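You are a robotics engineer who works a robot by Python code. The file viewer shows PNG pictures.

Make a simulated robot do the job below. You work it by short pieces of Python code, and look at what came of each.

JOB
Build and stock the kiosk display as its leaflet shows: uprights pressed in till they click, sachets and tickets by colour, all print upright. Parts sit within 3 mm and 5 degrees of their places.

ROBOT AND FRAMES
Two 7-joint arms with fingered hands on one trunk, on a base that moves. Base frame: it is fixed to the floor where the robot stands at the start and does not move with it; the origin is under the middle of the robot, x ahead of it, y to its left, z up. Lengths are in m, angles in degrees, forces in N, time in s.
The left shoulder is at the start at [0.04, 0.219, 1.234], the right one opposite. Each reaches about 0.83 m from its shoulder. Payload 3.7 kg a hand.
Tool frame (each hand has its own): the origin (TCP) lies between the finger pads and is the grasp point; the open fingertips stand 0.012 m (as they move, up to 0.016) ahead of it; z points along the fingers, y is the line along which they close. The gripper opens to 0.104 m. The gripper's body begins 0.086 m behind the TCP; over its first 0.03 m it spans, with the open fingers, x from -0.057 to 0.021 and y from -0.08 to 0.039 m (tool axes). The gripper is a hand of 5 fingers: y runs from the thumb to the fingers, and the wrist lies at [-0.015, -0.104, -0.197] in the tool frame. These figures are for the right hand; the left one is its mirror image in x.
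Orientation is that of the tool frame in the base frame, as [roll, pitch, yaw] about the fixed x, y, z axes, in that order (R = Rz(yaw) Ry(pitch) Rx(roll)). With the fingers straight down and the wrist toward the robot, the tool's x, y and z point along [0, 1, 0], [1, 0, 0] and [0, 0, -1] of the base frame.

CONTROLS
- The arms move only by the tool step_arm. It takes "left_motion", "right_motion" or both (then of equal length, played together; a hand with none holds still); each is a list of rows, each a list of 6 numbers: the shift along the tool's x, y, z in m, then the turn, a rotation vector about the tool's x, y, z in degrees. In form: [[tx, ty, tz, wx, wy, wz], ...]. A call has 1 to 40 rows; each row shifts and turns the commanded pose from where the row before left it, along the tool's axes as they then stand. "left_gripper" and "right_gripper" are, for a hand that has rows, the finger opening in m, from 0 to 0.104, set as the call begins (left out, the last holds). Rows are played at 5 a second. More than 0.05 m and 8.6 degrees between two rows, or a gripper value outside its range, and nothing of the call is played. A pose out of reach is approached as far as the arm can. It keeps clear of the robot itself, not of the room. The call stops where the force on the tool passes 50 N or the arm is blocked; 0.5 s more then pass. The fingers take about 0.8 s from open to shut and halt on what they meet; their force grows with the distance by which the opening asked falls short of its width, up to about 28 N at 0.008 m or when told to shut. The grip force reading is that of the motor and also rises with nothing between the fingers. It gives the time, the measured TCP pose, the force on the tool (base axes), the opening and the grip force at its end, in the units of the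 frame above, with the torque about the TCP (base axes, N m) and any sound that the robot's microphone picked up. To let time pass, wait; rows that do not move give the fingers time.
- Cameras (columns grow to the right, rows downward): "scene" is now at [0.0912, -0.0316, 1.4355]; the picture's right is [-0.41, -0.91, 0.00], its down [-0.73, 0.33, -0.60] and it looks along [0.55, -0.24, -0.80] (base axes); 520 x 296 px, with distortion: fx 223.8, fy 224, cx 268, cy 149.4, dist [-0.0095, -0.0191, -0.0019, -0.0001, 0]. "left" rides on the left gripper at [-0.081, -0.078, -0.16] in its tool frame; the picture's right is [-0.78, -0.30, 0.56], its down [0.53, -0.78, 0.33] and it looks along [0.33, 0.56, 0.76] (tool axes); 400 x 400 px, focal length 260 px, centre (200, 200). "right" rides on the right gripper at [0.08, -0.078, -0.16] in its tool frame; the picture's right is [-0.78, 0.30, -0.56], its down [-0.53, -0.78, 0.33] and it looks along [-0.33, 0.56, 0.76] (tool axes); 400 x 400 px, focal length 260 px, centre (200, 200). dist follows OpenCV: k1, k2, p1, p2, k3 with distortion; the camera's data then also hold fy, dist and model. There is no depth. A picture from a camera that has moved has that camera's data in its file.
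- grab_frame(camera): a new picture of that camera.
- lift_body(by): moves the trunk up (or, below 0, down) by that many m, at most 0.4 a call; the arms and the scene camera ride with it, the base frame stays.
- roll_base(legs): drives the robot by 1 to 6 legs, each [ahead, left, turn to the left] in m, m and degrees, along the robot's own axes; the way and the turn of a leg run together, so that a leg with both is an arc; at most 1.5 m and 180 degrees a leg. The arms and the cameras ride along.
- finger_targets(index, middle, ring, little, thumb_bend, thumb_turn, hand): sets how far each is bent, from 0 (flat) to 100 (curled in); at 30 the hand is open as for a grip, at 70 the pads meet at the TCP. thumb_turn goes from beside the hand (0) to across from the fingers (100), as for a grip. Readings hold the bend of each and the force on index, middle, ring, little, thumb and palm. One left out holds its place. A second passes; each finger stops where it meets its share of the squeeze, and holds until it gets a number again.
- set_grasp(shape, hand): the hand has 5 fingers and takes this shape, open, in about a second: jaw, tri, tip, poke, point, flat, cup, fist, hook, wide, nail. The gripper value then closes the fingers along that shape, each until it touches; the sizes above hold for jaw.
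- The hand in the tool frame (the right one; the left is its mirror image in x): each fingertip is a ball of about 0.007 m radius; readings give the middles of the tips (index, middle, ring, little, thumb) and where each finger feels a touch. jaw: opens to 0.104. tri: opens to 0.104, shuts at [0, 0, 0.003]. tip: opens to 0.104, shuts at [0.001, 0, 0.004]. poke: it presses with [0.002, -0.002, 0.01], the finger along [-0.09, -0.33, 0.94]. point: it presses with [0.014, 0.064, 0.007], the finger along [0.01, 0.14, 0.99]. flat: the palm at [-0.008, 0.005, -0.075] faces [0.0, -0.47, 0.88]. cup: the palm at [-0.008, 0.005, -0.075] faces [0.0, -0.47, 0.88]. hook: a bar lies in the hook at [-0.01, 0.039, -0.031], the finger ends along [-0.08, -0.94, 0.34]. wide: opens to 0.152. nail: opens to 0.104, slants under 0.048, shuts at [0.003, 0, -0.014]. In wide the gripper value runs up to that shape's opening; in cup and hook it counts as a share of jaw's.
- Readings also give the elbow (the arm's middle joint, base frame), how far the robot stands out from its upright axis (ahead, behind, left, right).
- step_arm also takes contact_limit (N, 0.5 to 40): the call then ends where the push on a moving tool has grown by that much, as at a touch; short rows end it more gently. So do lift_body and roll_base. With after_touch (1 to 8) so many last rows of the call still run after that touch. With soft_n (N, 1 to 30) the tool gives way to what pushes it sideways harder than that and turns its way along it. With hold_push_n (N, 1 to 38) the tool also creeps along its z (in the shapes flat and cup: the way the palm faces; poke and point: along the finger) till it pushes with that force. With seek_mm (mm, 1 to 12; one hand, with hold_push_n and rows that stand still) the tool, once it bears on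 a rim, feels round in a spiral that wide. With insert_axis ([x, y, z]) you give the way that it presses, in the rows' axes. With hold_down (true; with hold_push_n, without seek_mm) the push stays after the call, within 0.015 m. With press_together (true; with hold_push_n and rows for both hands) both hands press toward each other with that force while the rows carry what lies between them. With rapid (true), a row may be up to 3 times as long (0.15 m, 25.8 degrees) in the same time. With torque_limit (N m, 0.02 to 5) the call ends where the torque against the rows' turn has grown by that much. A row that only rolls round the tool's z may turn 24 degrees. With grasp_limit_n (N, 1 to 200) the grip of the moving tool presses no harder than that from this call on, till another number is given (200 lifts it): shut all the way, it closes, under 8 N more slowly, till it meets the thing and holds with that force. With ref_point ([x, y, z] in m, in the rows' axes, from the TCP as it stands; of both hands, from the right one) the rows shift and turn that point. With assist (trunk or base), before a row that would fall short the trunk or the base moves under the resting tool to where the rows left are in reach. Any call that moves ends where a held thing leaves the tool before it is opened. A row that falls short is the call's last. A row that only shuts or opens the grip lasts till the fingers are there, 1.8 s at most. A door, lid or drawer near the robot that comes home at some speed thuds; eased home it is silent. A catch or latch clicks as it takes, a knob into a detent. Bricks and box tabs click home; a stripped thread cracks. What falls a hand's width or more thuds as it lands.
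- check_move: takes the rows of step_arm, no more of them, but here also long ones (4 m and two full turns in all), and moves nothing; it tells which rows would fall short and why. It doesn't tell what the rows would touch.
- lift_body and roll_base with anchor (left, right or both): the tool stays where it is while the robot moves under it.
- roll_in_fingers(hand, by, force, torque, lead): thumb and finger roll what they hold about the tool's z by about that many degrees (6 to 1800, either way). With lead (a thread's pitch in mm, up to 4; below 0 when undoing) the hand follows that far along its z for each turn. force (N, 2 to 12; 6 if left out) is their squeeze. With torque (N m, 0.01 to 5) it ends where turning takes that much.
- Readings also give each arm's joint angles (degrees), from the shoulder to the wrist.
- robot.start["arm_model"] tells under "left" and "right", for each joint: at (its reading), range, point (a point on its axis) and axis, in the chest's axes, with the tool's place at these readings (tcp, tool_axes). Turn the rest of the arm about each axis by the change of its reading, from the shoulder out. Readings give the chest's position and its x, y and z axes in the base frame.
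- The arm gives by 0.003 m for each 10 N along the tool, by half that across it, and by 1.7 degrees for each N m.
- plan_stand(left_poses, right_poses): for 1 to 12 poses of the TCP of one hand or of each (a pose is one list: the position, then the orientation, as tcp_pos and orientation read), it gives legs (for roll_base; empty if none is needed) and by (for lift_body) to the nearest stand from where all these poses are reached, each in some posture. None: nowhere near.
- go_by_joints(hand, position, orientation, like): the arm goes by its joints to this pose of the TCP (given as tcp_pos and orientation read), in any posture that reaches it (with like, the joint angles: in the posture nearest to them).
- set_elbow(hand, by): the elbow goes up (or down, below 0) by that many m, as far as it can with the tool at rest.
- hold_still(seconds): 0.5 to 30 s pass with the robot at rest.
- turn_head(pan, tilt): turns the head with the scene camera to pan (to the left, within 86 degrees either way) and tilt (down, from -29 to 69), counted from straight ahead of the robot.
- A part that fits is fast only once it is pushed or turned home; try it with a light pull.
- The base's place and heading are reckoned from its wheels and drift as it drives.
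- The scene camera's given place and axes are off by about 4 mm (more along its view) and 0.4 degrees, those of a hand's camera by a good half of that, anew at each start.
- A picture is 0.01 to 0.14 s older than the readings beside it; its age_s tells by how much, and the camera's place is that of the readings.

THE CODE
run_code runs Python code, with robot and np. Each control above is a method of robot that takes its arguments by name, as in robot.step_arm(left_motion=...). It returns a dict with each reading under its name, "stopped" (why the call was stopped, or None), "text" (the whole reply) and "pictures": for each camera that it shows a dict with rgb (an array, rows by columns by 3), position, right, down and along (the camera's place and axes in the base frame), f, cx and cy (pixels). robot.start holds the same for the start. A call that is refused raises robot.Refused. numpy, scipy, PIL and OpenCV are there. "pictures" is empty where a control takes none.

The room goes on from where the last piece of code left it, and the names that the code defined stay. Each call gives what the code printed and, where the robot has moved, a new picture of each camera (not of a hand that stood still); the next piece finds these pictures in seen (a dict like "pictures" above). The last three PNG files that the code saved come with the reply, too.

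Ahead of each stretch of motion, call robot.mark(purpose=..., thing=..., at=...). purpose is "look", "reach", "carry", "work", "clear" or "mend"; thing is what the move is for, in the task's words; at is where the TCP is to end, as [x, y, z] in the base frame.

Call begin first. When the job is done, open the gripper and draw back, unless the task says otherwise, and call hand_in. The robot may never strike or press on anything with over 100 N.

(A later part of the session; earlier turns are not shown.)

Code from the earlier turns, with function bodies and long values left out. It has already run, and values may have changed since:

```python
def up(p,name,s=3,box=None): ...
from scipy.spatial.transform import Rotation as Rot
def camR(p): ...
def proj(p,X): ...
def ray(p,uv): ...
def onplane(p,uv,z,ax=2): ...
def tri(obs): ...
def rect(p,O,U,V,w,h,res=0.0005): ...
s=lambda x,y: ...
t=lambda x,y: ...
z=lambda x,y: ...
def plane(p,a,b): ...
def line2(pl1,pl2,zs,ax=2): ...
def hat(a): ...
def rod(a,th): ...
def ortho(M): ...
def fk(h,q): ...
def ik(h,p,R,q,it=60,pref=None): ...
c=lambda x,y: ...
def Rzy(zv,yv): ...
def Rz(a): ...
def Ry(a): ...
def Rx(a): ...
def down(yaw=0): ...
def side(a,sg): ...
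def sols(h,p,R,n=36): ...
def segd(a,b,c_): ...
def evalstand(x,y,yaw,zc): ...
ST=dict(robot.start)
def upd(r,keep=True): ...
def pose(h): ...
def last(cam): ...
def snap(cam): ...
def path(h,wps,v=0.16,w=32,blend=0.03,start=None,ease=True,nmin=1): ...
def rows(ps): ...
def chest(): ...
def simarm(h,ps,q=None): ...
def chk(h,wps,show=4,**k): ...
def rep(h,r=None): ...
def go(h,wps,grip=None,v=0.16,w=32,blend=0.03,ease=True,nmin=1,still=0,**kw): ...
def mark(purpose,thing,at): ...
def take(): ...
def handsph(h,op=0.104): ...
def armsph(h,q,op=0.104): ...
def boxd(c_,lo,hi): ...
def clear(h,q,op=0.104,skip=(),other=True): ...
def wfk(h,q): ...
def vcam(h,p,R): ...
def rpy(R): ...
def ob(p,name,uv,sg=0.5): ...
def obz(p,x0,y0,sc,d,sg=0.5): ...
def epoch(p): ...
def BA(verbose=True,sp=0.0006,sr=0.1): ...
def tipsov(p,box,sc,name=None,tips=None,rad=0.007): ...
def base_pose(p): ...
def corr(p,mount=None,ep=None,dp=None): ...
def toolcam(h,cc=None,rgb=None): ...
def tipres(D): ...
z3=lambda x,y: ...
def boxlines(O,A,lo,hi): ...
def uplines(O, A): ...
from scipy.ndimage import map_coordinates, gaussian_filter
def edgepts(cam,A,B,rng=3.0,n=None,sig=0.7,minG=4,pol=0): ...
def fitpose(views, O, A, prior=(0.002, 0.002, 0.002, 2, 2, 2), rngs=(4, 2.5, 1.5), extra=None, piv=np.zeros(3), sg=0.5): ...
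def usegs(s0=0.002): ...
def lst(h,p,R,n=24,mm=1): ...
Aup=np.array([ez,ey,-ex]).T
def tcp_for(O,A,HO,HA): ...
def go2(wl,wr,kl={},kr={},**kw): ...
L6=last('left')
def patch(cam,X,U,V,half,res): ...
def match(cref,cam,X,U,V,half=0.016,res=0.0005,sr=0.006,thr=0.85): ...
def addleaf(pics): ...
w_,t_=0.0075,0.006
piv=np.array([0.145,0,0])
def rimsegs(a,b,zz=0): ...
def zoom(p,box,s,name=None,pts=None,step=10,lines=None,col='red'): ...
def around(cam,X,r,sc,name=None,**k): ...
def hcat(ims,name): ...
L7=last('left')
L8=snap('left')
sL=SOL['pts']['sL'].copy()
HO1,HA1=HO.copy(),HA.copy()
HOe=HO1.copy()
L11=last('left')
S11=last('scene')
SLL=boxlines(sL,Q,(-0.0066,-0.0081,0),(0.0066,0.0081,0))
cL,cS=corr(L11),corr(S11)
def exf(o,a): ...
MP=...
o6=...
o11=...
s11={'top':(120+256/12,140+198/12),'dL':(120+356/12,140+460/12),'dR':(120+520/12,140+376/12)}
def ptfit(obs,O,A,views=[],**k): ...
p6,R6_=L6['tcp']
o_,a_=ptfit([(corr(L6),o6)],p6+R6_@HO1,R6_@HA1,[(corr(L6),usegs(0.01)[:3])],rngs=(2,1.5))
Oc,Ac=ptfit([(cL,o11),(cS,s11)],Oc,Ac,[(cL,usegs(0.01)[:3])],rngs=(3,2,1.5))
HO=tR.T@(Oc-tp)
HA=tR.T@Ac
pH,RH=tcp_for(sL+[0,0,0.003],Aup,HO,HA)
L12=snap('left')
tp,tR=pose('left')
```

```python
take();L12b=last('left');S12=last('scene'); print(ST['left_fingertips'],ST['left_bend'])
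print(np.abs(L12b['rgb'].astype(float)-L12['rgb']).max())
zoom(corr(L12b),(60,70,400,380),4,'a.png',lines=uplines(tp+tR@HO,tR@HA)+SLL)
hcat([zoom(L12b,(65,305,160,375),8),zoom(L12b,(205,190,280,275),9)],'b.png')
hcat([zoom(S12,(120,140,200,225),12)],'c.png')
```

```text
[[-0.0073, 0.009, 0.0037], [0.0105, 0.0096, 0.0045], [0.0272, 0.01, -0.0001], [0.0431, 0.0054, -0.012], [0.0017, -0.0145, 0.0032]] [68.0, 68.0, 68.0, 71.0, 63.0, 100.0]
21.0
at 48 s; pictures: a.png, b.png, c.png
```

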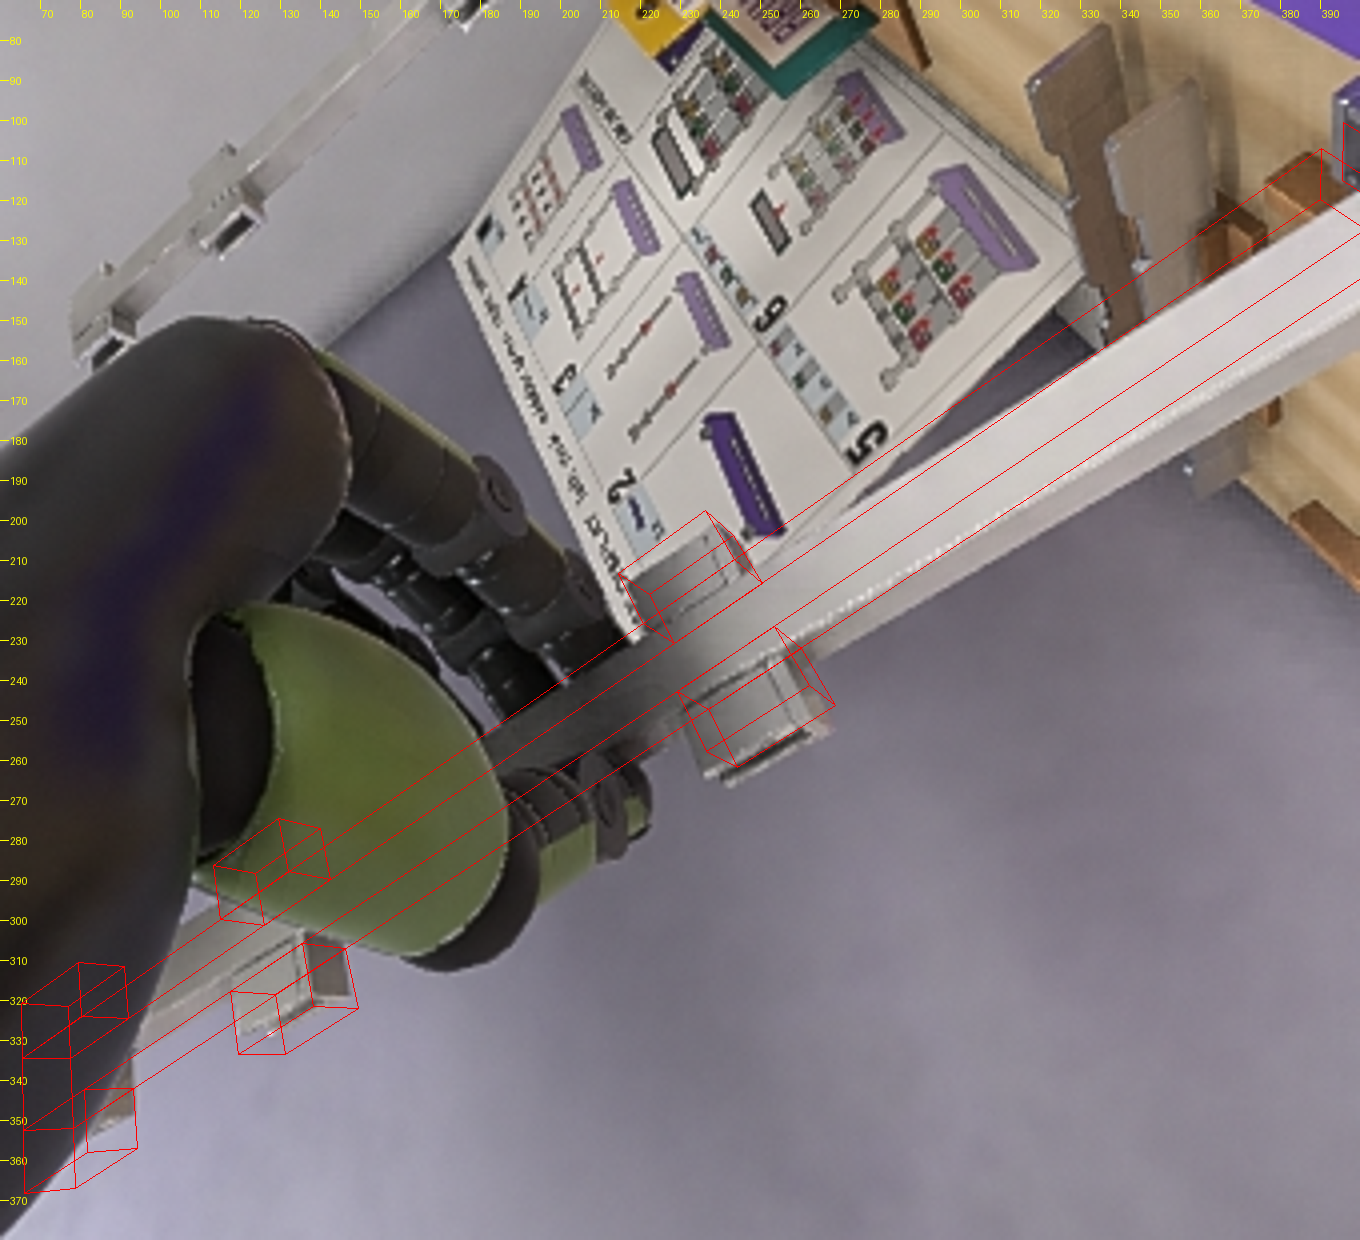

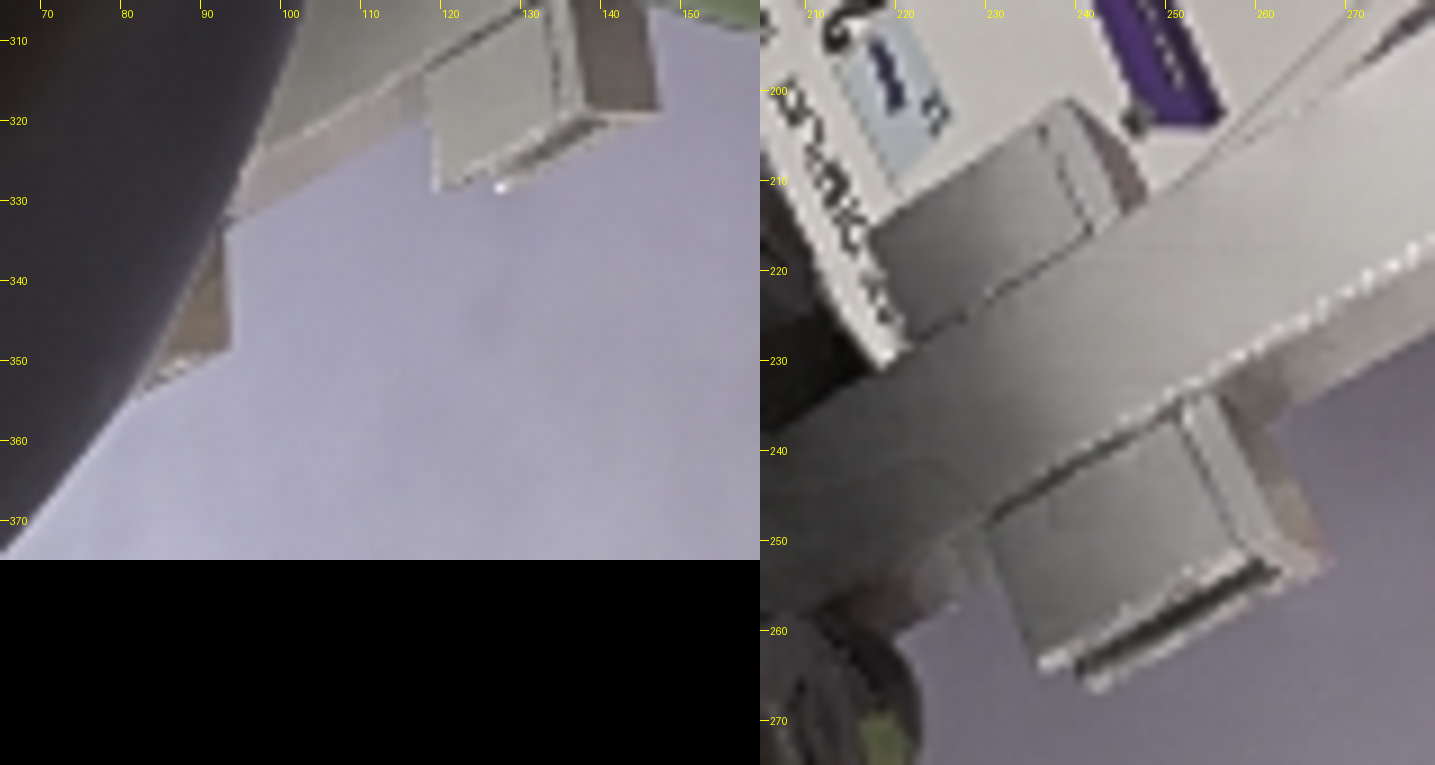

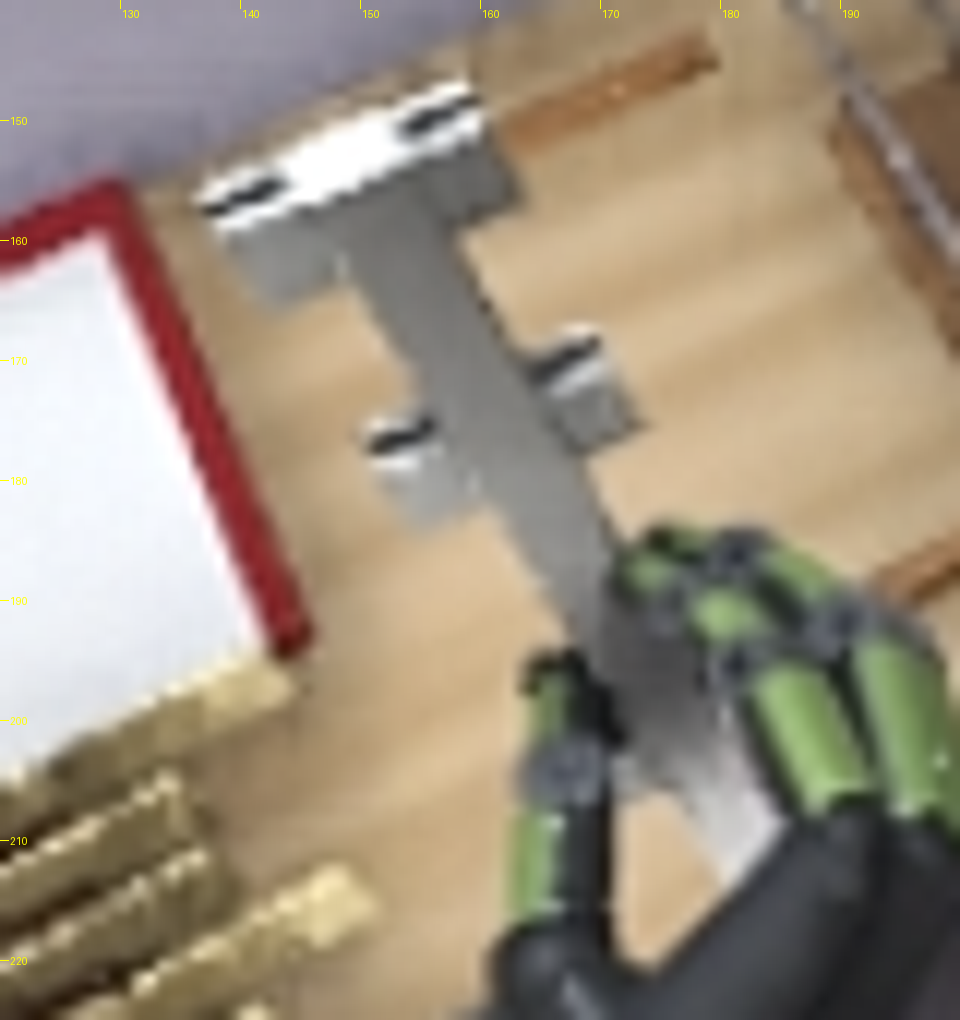

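```python
r=upd(robot.hold_still(seconds=1.0)); rep('left',r)
L13=snap('left');S13=snap('scene'); print(np.abs(gaussian_filter(L13['rgb'].astype(float)-L12b['rgb'],(1,1,0))).max())
addleaf([L13,S13]); BA(False,sp=0.0006,sr=0.08)
cL,cS=corr(L13),corr(S13)
o13={'cRb':(205+(1066-760)/9,190+97/9),'cRt':(205+(868-760)/9,190+232/9),'dbf':(65+585/8,305+113/8),'dbb':(65+662/8,305+110/8),'dtf':(65+436/8,305+193/8),'ebb':(65+233/8,305+349/8)}
s13={'top':(120+342/12,140+154/12),'dL':(120+403/12,140+436/12),'dR':(120+568/12,140+358/12)}
tp,tR=pose('left'); A0=tR@HA@Rz(-4); O0=tp+tR@HO+tR@HA@piv-A0@piv
Oc,Ac=ptfit([(cL,o13),(cS,s13)],O0,A0,[(cL,usegs(0.012)[:3])],rngs=(5,3,2,1.5))
print('foot-socket',Oc-sL,'tilt',np.degrees(Rot.from_matrix(Ac@Aup.T).as_rotvec()),'in hand',tR.T@(Oc+Ac@piv-tp))
zoom(cL,(60,70,400,380),4,'a.png',lines=uplines(Oc,Ac)+SLL)
```

```text
left t 48.5 stop: None p [0.5946, 0.0623, 0.9561] o [-117.4, -85.4, -67.8] F [-0.5, -0.1, -0.3] M [-0.03, 0.01, 0.0] w 0.0052 g 28.2 ff [17.5, 4.7, 5.1, 0.0, 27.2, 0.1] 
   q [26.9, 46.3, -88.5, 130.6, -59.9, -57.1, 0.7] E [0.4449, 0.4708, 1.0274]
153.48467197817283
43 left 19; 44 scene 22; rms 0.40158180380481756
scene [-0.1 -1.9  2.3] [ 0.36 -0.49 -0.34] sd [2.1 2.3 1.5] [0.16 0.15 0.1 ]
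left [0.2 1.  1.5] [-0.27  0.05 -0.13] sd [0.5 0.4 0.5] [0.06 0.08 0.07]
right [ 0.2  1.9 -1.1] [-0.04  0.04 -0.13] sd [0.6 0.7 0.9] [0.11 0.1  0.07]
ep {0: array([0.0021, 0.0012, 0.0012])}
fit mm [0.4 2.5 0.6] deg [-3.04  0.86 -0.33] sd [0.4 0.4 0.8] [0.84 0.4  0.21] rms 0.79 n 101
[ 0.6  1.4 -0.   0.7 -0.3  0.2 -0.2  0.5  0.1  0.1  0.4 -1.1  1.6  0.8  0.7 -0.3  0.6  0.6]
foot-socket [-0.      0.0125  0.0044] tilt [ 4.1633  0.5957 -3.4279] in hand [-0.0009 -0.0047  0.0021]
at 49 s; pictures: scene, a.png
```

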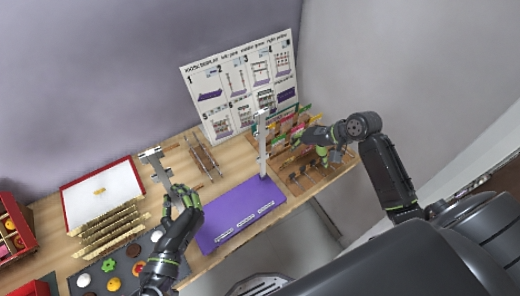

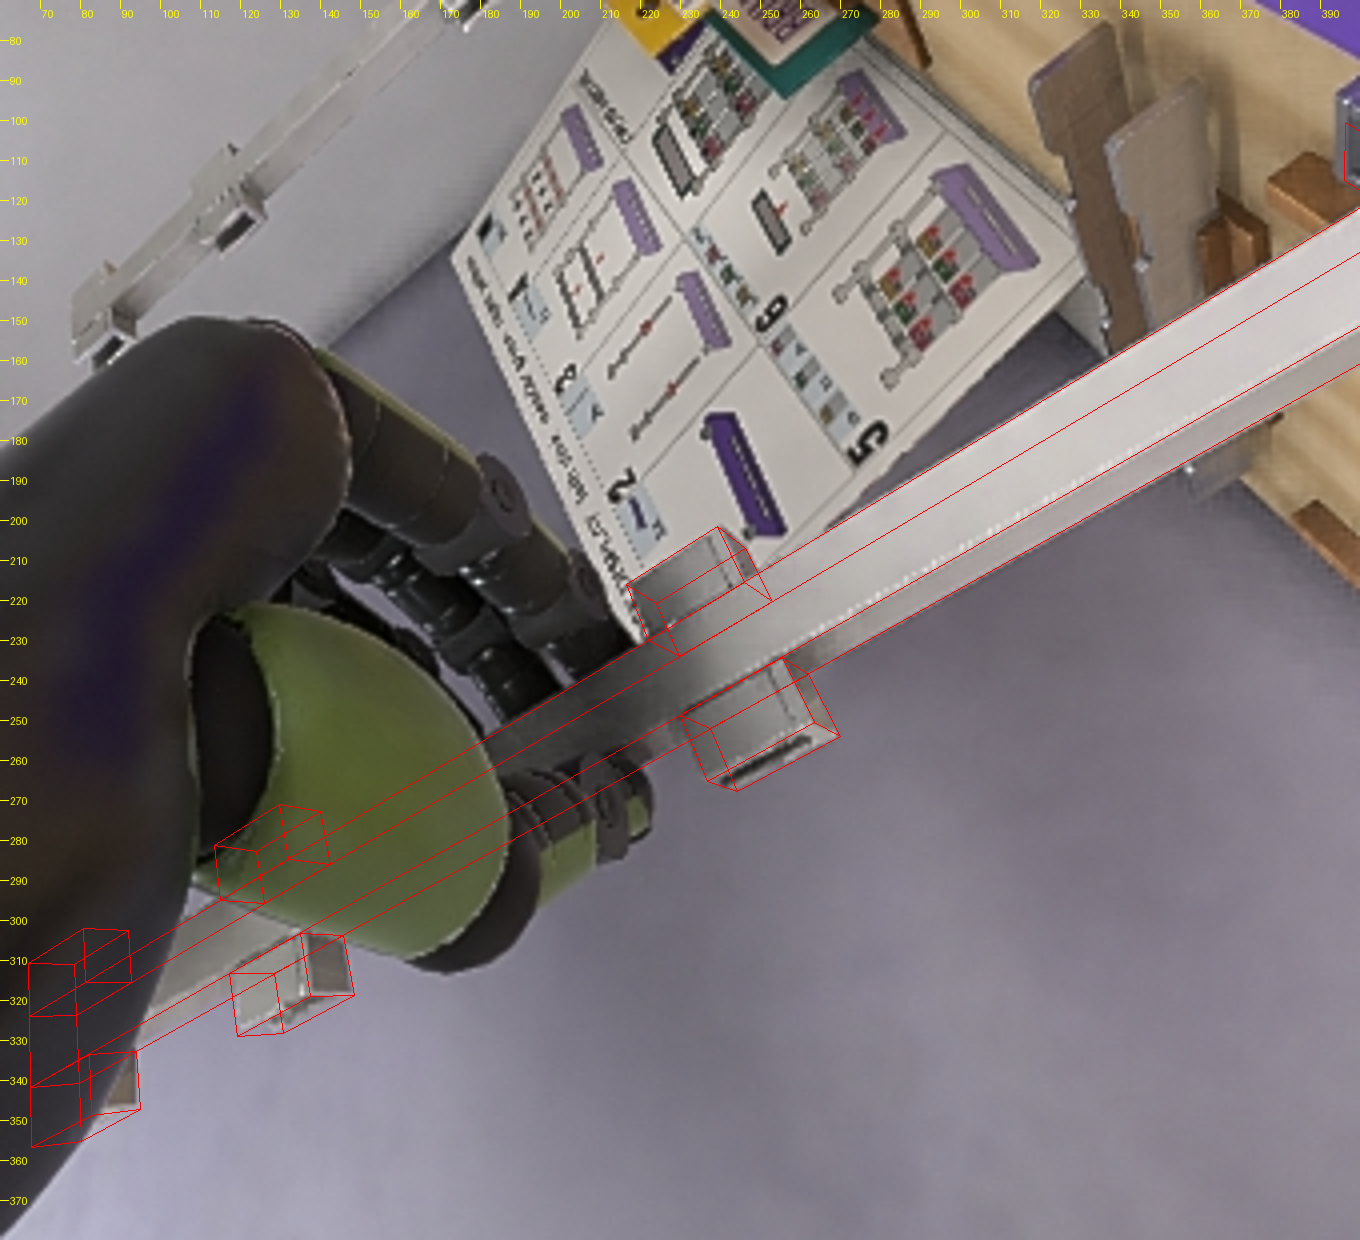

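```python
def edgeoff(p):
    e=edgepts(cL|{'rgb':p['rgb']},Oc+Ac@np.array([0.015,w_,-t_]),Oc+Ac@np.array([0.05,w_,-t_]),rng=5)
    return np.median([(uv-proj(cL,Oc+Ac@np.array([0.015+0.035*u,w_,-t_])))@nn for u,uv,nn,g in e])
print([round(edgeoff(p),2) for p in (L12,L12b,L13)])
for i in range(2):
    r=upd(robot.hold_still(seconds=0.7)); p=snap('left'); print(ST['time_s'],round(edgeoff(p),2),ST['left_finger forces'],ST['left_width'])
```

```text
[np.float64(2.73), np.float64(2.73), np.float64(-0.44)]
49.2 0.68 [17.8, 4.3, 4.3, 0.1, 26.3, 0.1] 0.0051
50.0 1.53 [17.4, 4.3, 4.1, 0.0, 25.6, 0.1] 0.0047
at 50 s; pictures: scene
```

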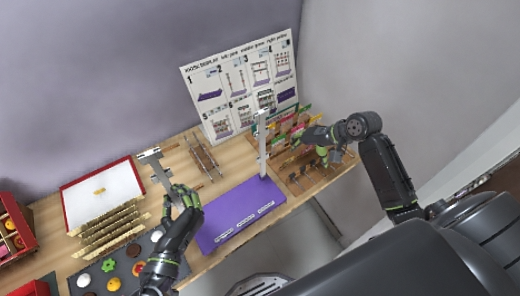

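```python
tp,tR=pose('left'); A_=Rot.from_rotvec([0,0,1.2],degrees=True).as_matrix()@Ac
HO=tR.T@(Oc+Ac@piv-A_@piv-tp); HA=tR.T@A_
def quicklean():
    global HO,HA
    p=snap('left'); tc=toolcam('left',rgb=p['rgb'])
    HO,HA=fitpose([(tc,usegs(0.012)[:3])],HO,HA,prior=(0.0001,0.001,0.0001,0.05,0.05,3),piv=piv,rngs=(7,3,1.5))
    return p
# carry the picture's pose correction into the tool-frame estimate
tc=toolcam('left'); c_=corr(L13); Rt=camR(tc).T@camR(c_); HO=tc['position']+Rt@(tp+tR@HO-c_['position']); HA=Rt@tR@HA
quicklean()
pH,RH=tcp_for(sL+[0,0,0.003],Aup,HO,HA); print(pH-tp)
mark('mend','second upright',pH)
go('left',[(pH,RH)],v=0.03,w=10)
p=quicklean(); tp,tR=pose('left'); Oc=tp+tR@HO;Ac=tR@HA
print('foot-socket',Oc-sL,'tilt',np.degrees(Rot.from_matrix(Ac@Aup.T).as_rotvec()))
zoom(corr(p),(340,75,400,155),12,'a.png',lines=SLL+uplines(Oc,Ac)[:12])
```

```text
fit mm [-0.   0.1  0. ] deg [-0.    0.    0.52] sd [0.1 0.3 0.1] [0.05 0.05 0.22] rms 0.26 n 80
[-0.0015 -0.0013 -0.0008]
left t 52.0 stop: None p [0.5943, 0.0611, 0.9559] o [-138.2, -88.2, -44.6] F [-0.1, 0.7, -0.7] M [0.01, -0.02, 0.02] w 0.0052 g 28.3 ff [18.4, 3.8, 3.3, 0.0, 25.5, 0.0] 
   q [24.7, 43.9, -87.7, 128.6, -64.1, -59.4, 3.7] E [0.4367, 0.4665, 1.0161]
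   >> left joints allow a turn about the tool's z of: [80.0, -180.0]
fit mm [-0.  -5.2  0. ] deg [ 0.    0.   -1.85] sd [0.1 0.4 0.1] [0.05 0.05 0.31] rms 1.28 n 23
foot-socket [0.0005 0.0013 0.0038] tilt [2.5214 0.1335 0.2871]
at 52 s; pictures: scene, left, a.png
```

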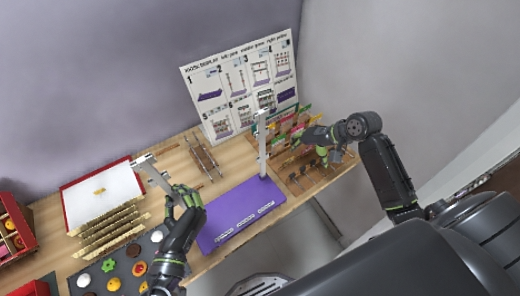

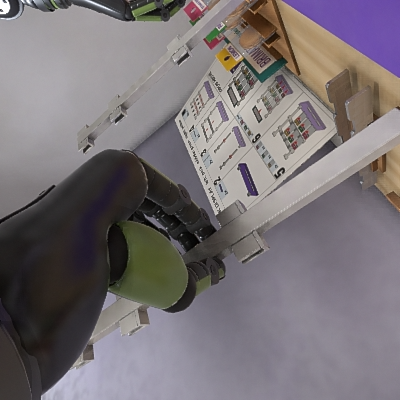

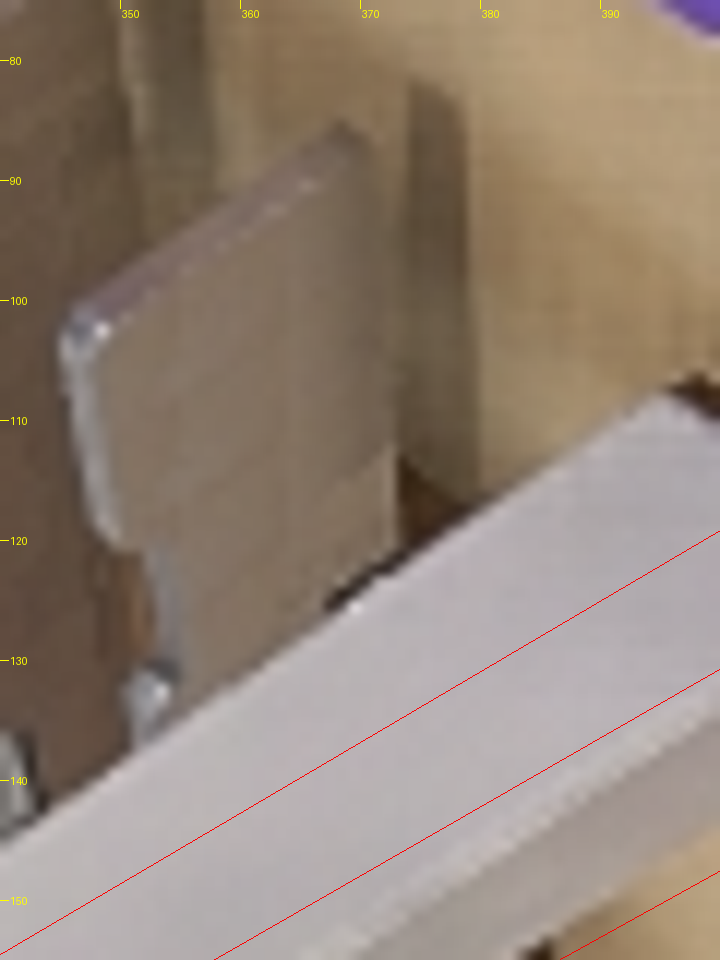

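```python
take();L14=last('left');S14=last('scene')
hcat([zoom(L14,(65,305,160,375),8),zoom(L14,(205,190,280,275),9)],'b.png')
hcat([zoom(S14,(115,140,195,225),12),zoom(L14,(360,90,400,145),12)],'c.png')
addleaf([L14,S14]); BA(False,sp=0.0006,sr=0.08)
```

```text
51 left 20; 49 scene 22; rms 0.3862244672414112
scene [ 0.1 -2.   2.2] [ 0.36 -0.48 -0.33] sd [2.  2.2 1.5] [0.15 0.14 0.09]
left [0.1 1.  1.5] [-0.27  0.05 -0.12] sd [0.5 0.4 0.5] [0.05 0.08 0.07]
right [ 0.3  1.9 -1.1] [-0.04  0.04 -0.13] sd [0.6 0.7 0.8] [0.11 0.1  0.07]
ep {0: array([0.0021, 0.0012, 0.0011])}
at 52 s; pictures: b.png, c.png
```

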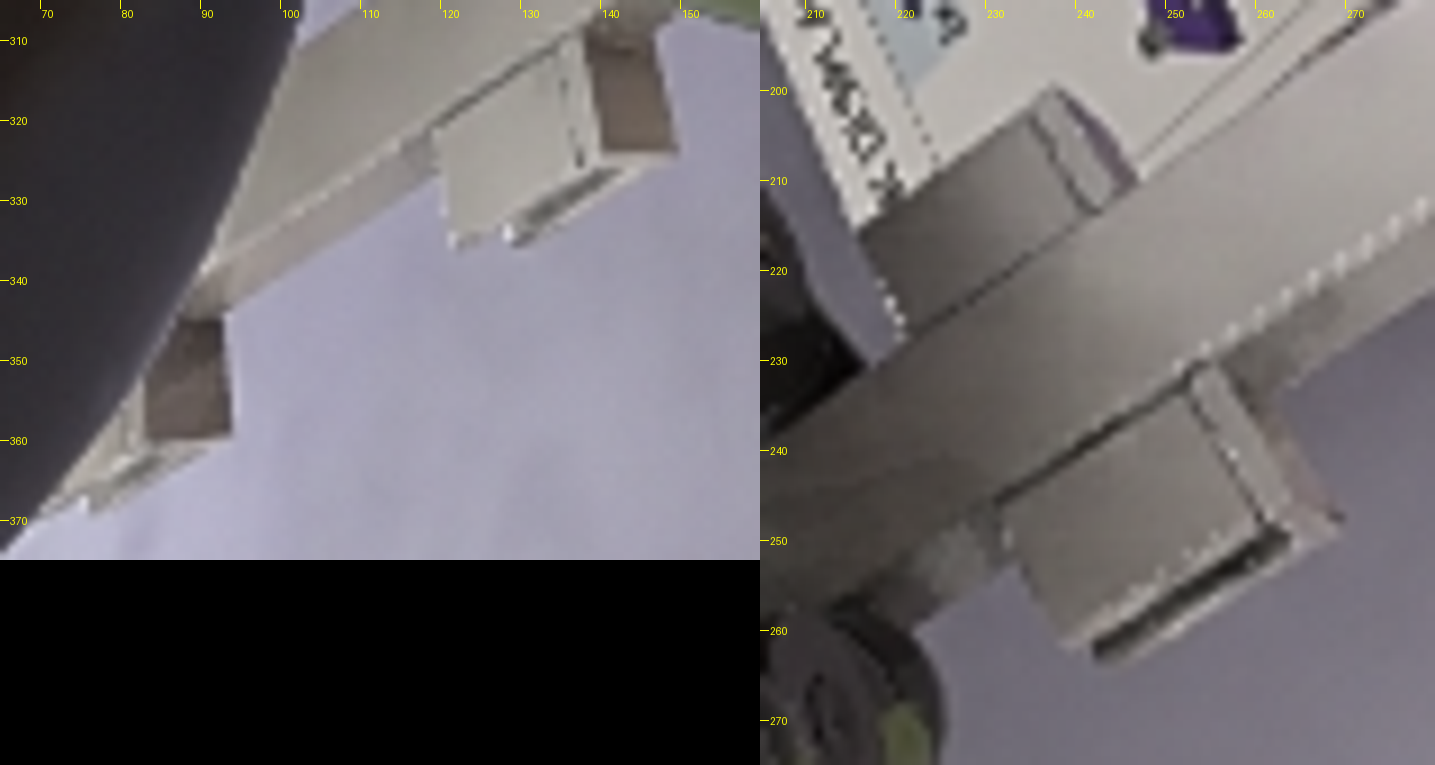

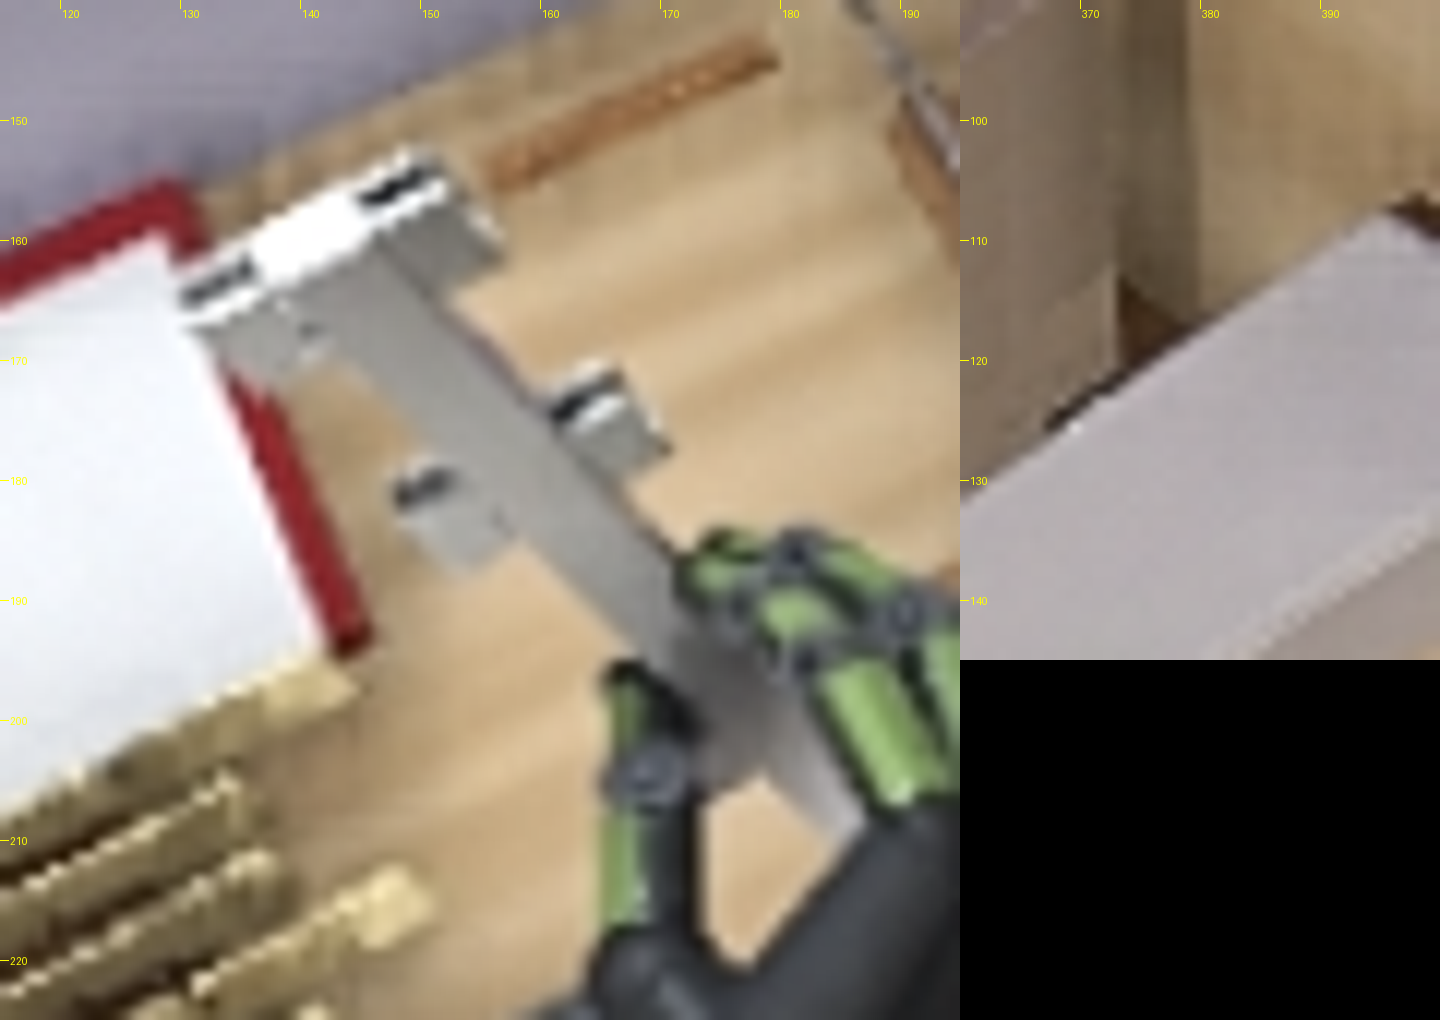

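```python
cL,cS=corr(L14),corr(S14)
o14={'foot':(360+(1382-960)/12,90+208/12),'cRb':(205+(1054-760)/9,190+86/9),'cRt':(205+(857-760)/9,190+230/9),'dbf':(65+602/8,305+153/8),'dbb':(65+682/8,305+153/8),'dtf':(65+453/8,305+249/8),'ebf':(65+146/8,305+439/8),'ebb':(65+233/8,305+435/8)}
s14={'top':(115+306/12,140+231/12),'dL':(115+424/12,140+484/12),'dR':(115+587/12,140+398/12)}
tp,tR=pose('left'); A0=tR@HA1; O0=tp+tR@HOe
Oc,Ac=ptfit([(cL,o14),(cS,s14)],O0,A0,[(cL,usegs(0.012)[:3])],rngs=(5,3,2,1.5))
print('foot-socket',Oc-sL,'tilt',np.degrees(Rot.from_matrix(Ac@Aup.T).as_rotvec()),'in hand',tR.T@(Oc+Ac@piv-tp))
HO=tR.T@(Oc-tp); HA=tR.T@Ac
pH,RH=tcp_for(sL+[0,0,0.0025],Rx(-2.0)@Aup,HO,HA); print(pH-tp, np.degrees(Rot.from_matrix(RH@tR.T).as_rotvec()))
go('left',[(pH,RH)],v=0.02,w=5)
L15=snap('left'); tp,tR=pose('left'); print(tp-pH)
hcat([zoom(L15,(360,75,400,135),12),zoom(corr(L15),(360,75,400,135),12,lines=SLL+uplines(tp+tR@HO,tR@HA)[:12])],'a.png')
```

```text
fit mm [0.4 0.9 0.1] deg [-4.64 -1.92 -0.12] sd [0.2 0.1 0.2] [0.68 0.19 0.09] rms 0.65 n 112
[ 0.1  0.3 -0.1  0.   0.  -0.3 -0.2  0.4 -0.4  0.2 -0.1  0.3  1.   0.2  1.2 -0.9  1.2  0.8  0.6  0.   0.   0.2]
foot-socket [ 0.0014 -0.0077  0.0026] tilt [-2.8856 -0.4313 -0.6785] in hand [-0.002  -0.0035  0.0018]
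[-0.0003  0.0054 -0.    ] [0.8856 0.443  0.6708]
left t 52.8 stop: None p [0.5943, 0.0663, 0.955] o [-132.1, -87.7, -50.2] F [-0.1, -1.3, -1.0] M [0.0, 0.01, -0.01] w 0.0051 g 28.1 ff [18.6, 3.9, 3.7, 0.1, 26.3, 0.0] 
   q [24.6, 44.6, -87.7, 129.3, -63.5, -59.8, 2.9] E [0.4395, 0.4663, 1.0164]
   >> left joints allow a turn about the tool's z of: [80.0, -180.0]
[ 0.0003 -0.0002 -0.0009]
at 53 s; pictures: scene, left, a.png
```

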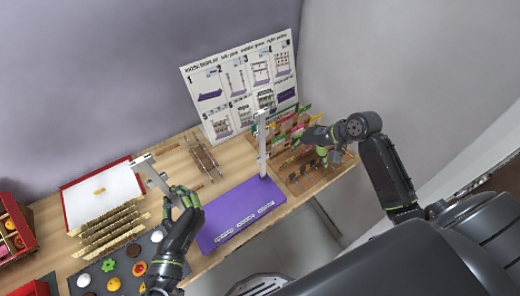

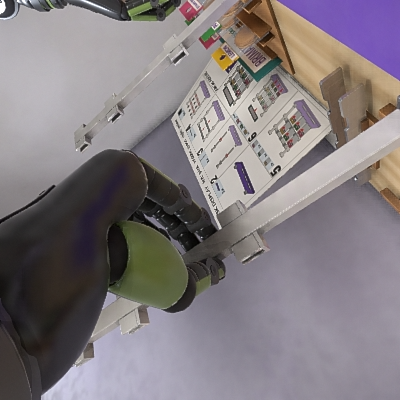

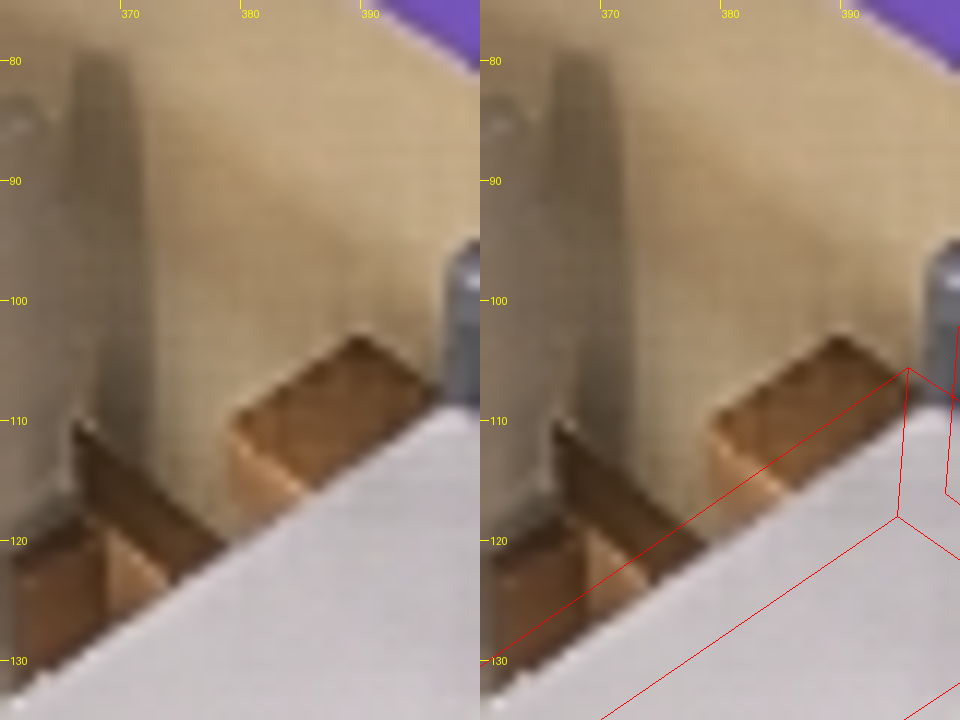

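```python
tp,tR=pose('left'); p1=tp+[-0.0008,-0.0007,-0.0005]
mark('work','second upright',p1+[0,0,-0.028])
go('left',[(p1,tR),(p1+[0,-0.0004,-0.012],tR)],v=0.015,blend=0.0005,ease=False,contact_limit=3)
print(pose('left')[0]-tp)
```

```text
left t 54.1 stop: None p [0.5926, 0.0637, 0.9421] o [-132.1, -87.7, -50.2] F [-0.8, 0.3, -1.1] M [-0.02, 0.02, -0.01] w 0.0049 g 28.0 ff [18.1, 3.8, 3.7, 0.0, 25.4, 0.0] 
   q [23.6, 43.9, -87.9, 126.9, -65.7, -59.4, 4.8] E [0.4359, 0.4645, 1.0129]
   >> left joints allow a turn about the tool's z of: [90.0, -180.0]
[-0.0017 -0.0026 -0.0129]
at 54 s; pictures: scene, left
```

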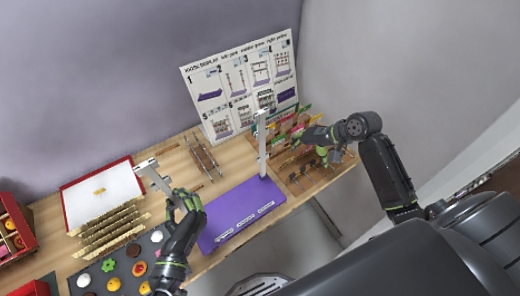

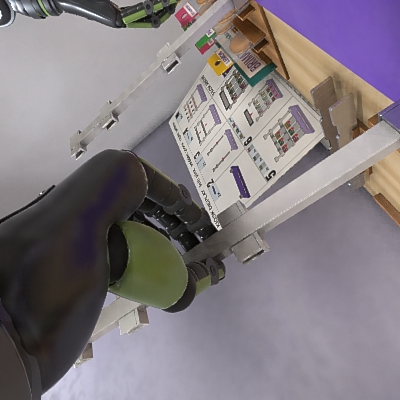

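```python
tp,tR=pose('left'); R1_=Rx(1.0)@tR
go('left',[(tp+[0.0008,-0.0018,-0.004],R1_),(tp+[0.0008,-0.0018,-0.024],R1_)],v=0.015,w=5,blend=0.001,ease=False,contact_limit=12)
```

```text
left t 56.7 stop: stopped in row 9 (left hand): the force on the tool changed by as much as was asked; the commanded pose now lies on the row's line, as far along as the tool got p [0.5932, 0.0617, 0.9278] o [-122.3, -87.3, -60.2] F [1.4, -3.7, 0.5] M [-0.06, -0.02, -0.03] w 0.0048 g 28.2 ff [19.5, 4.4, 4.2, 0.0, 24.8, 0.1] 
   q [22.7, 42.9, -87.8, 123.8, -67.4, -58.3, 6.6] E [0.4346, 0.4633, 1.0083]
   >> left joints allow a turn about the tool's z of: [90.0, -170.0]
   >> heard: snap
   >> stopped in row 9 (left hand): the force on the tool changed by as much as was asked; the commanded pose now lies on the row's line, as far along as the tool got
at 57 s; pictures: scene, left
```

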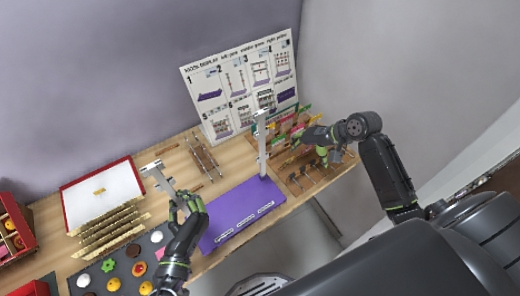

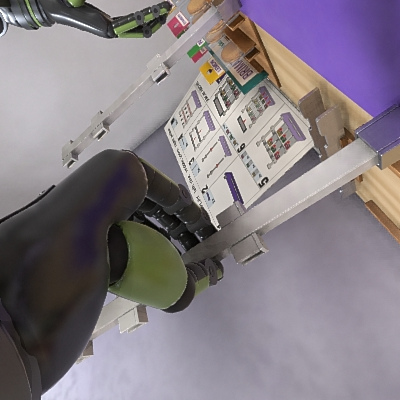

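```python
take();L16=last('left')
tp,tR=pose('left')
go('left',[(tp+[0,-0.0005,0.0035],tR)],v=0.008,ease=False,contact_limit=7)
```

```text
left t 57.5 stop: None p [0.5931, 0.0621, 0.9281] o [-129.5, -86.4, -52.8] F [1.2, -4.3, -6.7] M [-0.02, -0.02, 0.0] w 0.0045 g 27.5 ff [20.7, 4.7, 4.7, 0.1, 24.9, 0.1] 
   q [22.8, 43.0, -87.7, 124.6, -65.7, -58.6, 5.2] E [0.4346, 0.4633, 1.0083]
   >> left joints allow a turn about the tool's z of: [90.0, -170.0]
at 58 s; pictures: scene
```

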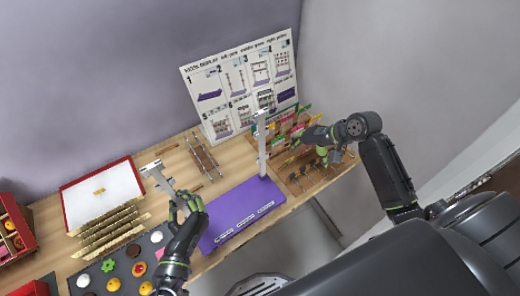

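```python
Rs=[snap('right') for i in range(6)]
R12=dict(Rs[-1]); R12['rgb']=np.clip(np.mean([p['rgb'].astype(float) for p in Rs],0),0,255).astype(np.uint8)
def sharpen(p,s=1.3,k=1.2,gain=1.0):
    a=p['rgb'].astype(float); b=gaussian_filter(a,(s,s,0)); o=dict(p); o['rgb']=np.clip((a+k*(a-b))*gain,0,255).astype(np.uint8); return o
zoom(sharpen(R12,gain=1.5),(30,165,230,390),6,'a.png')
zoom(sharpen(L8,k=0.3,gain=1.3),(170,0,400,190),6,'b.png')
zoom(sharpen(R12,gain=1.5),(190,280,310,400),8,'c.png')
```

```text
at 58 s; pictures: a.png, b.png, c.png
```

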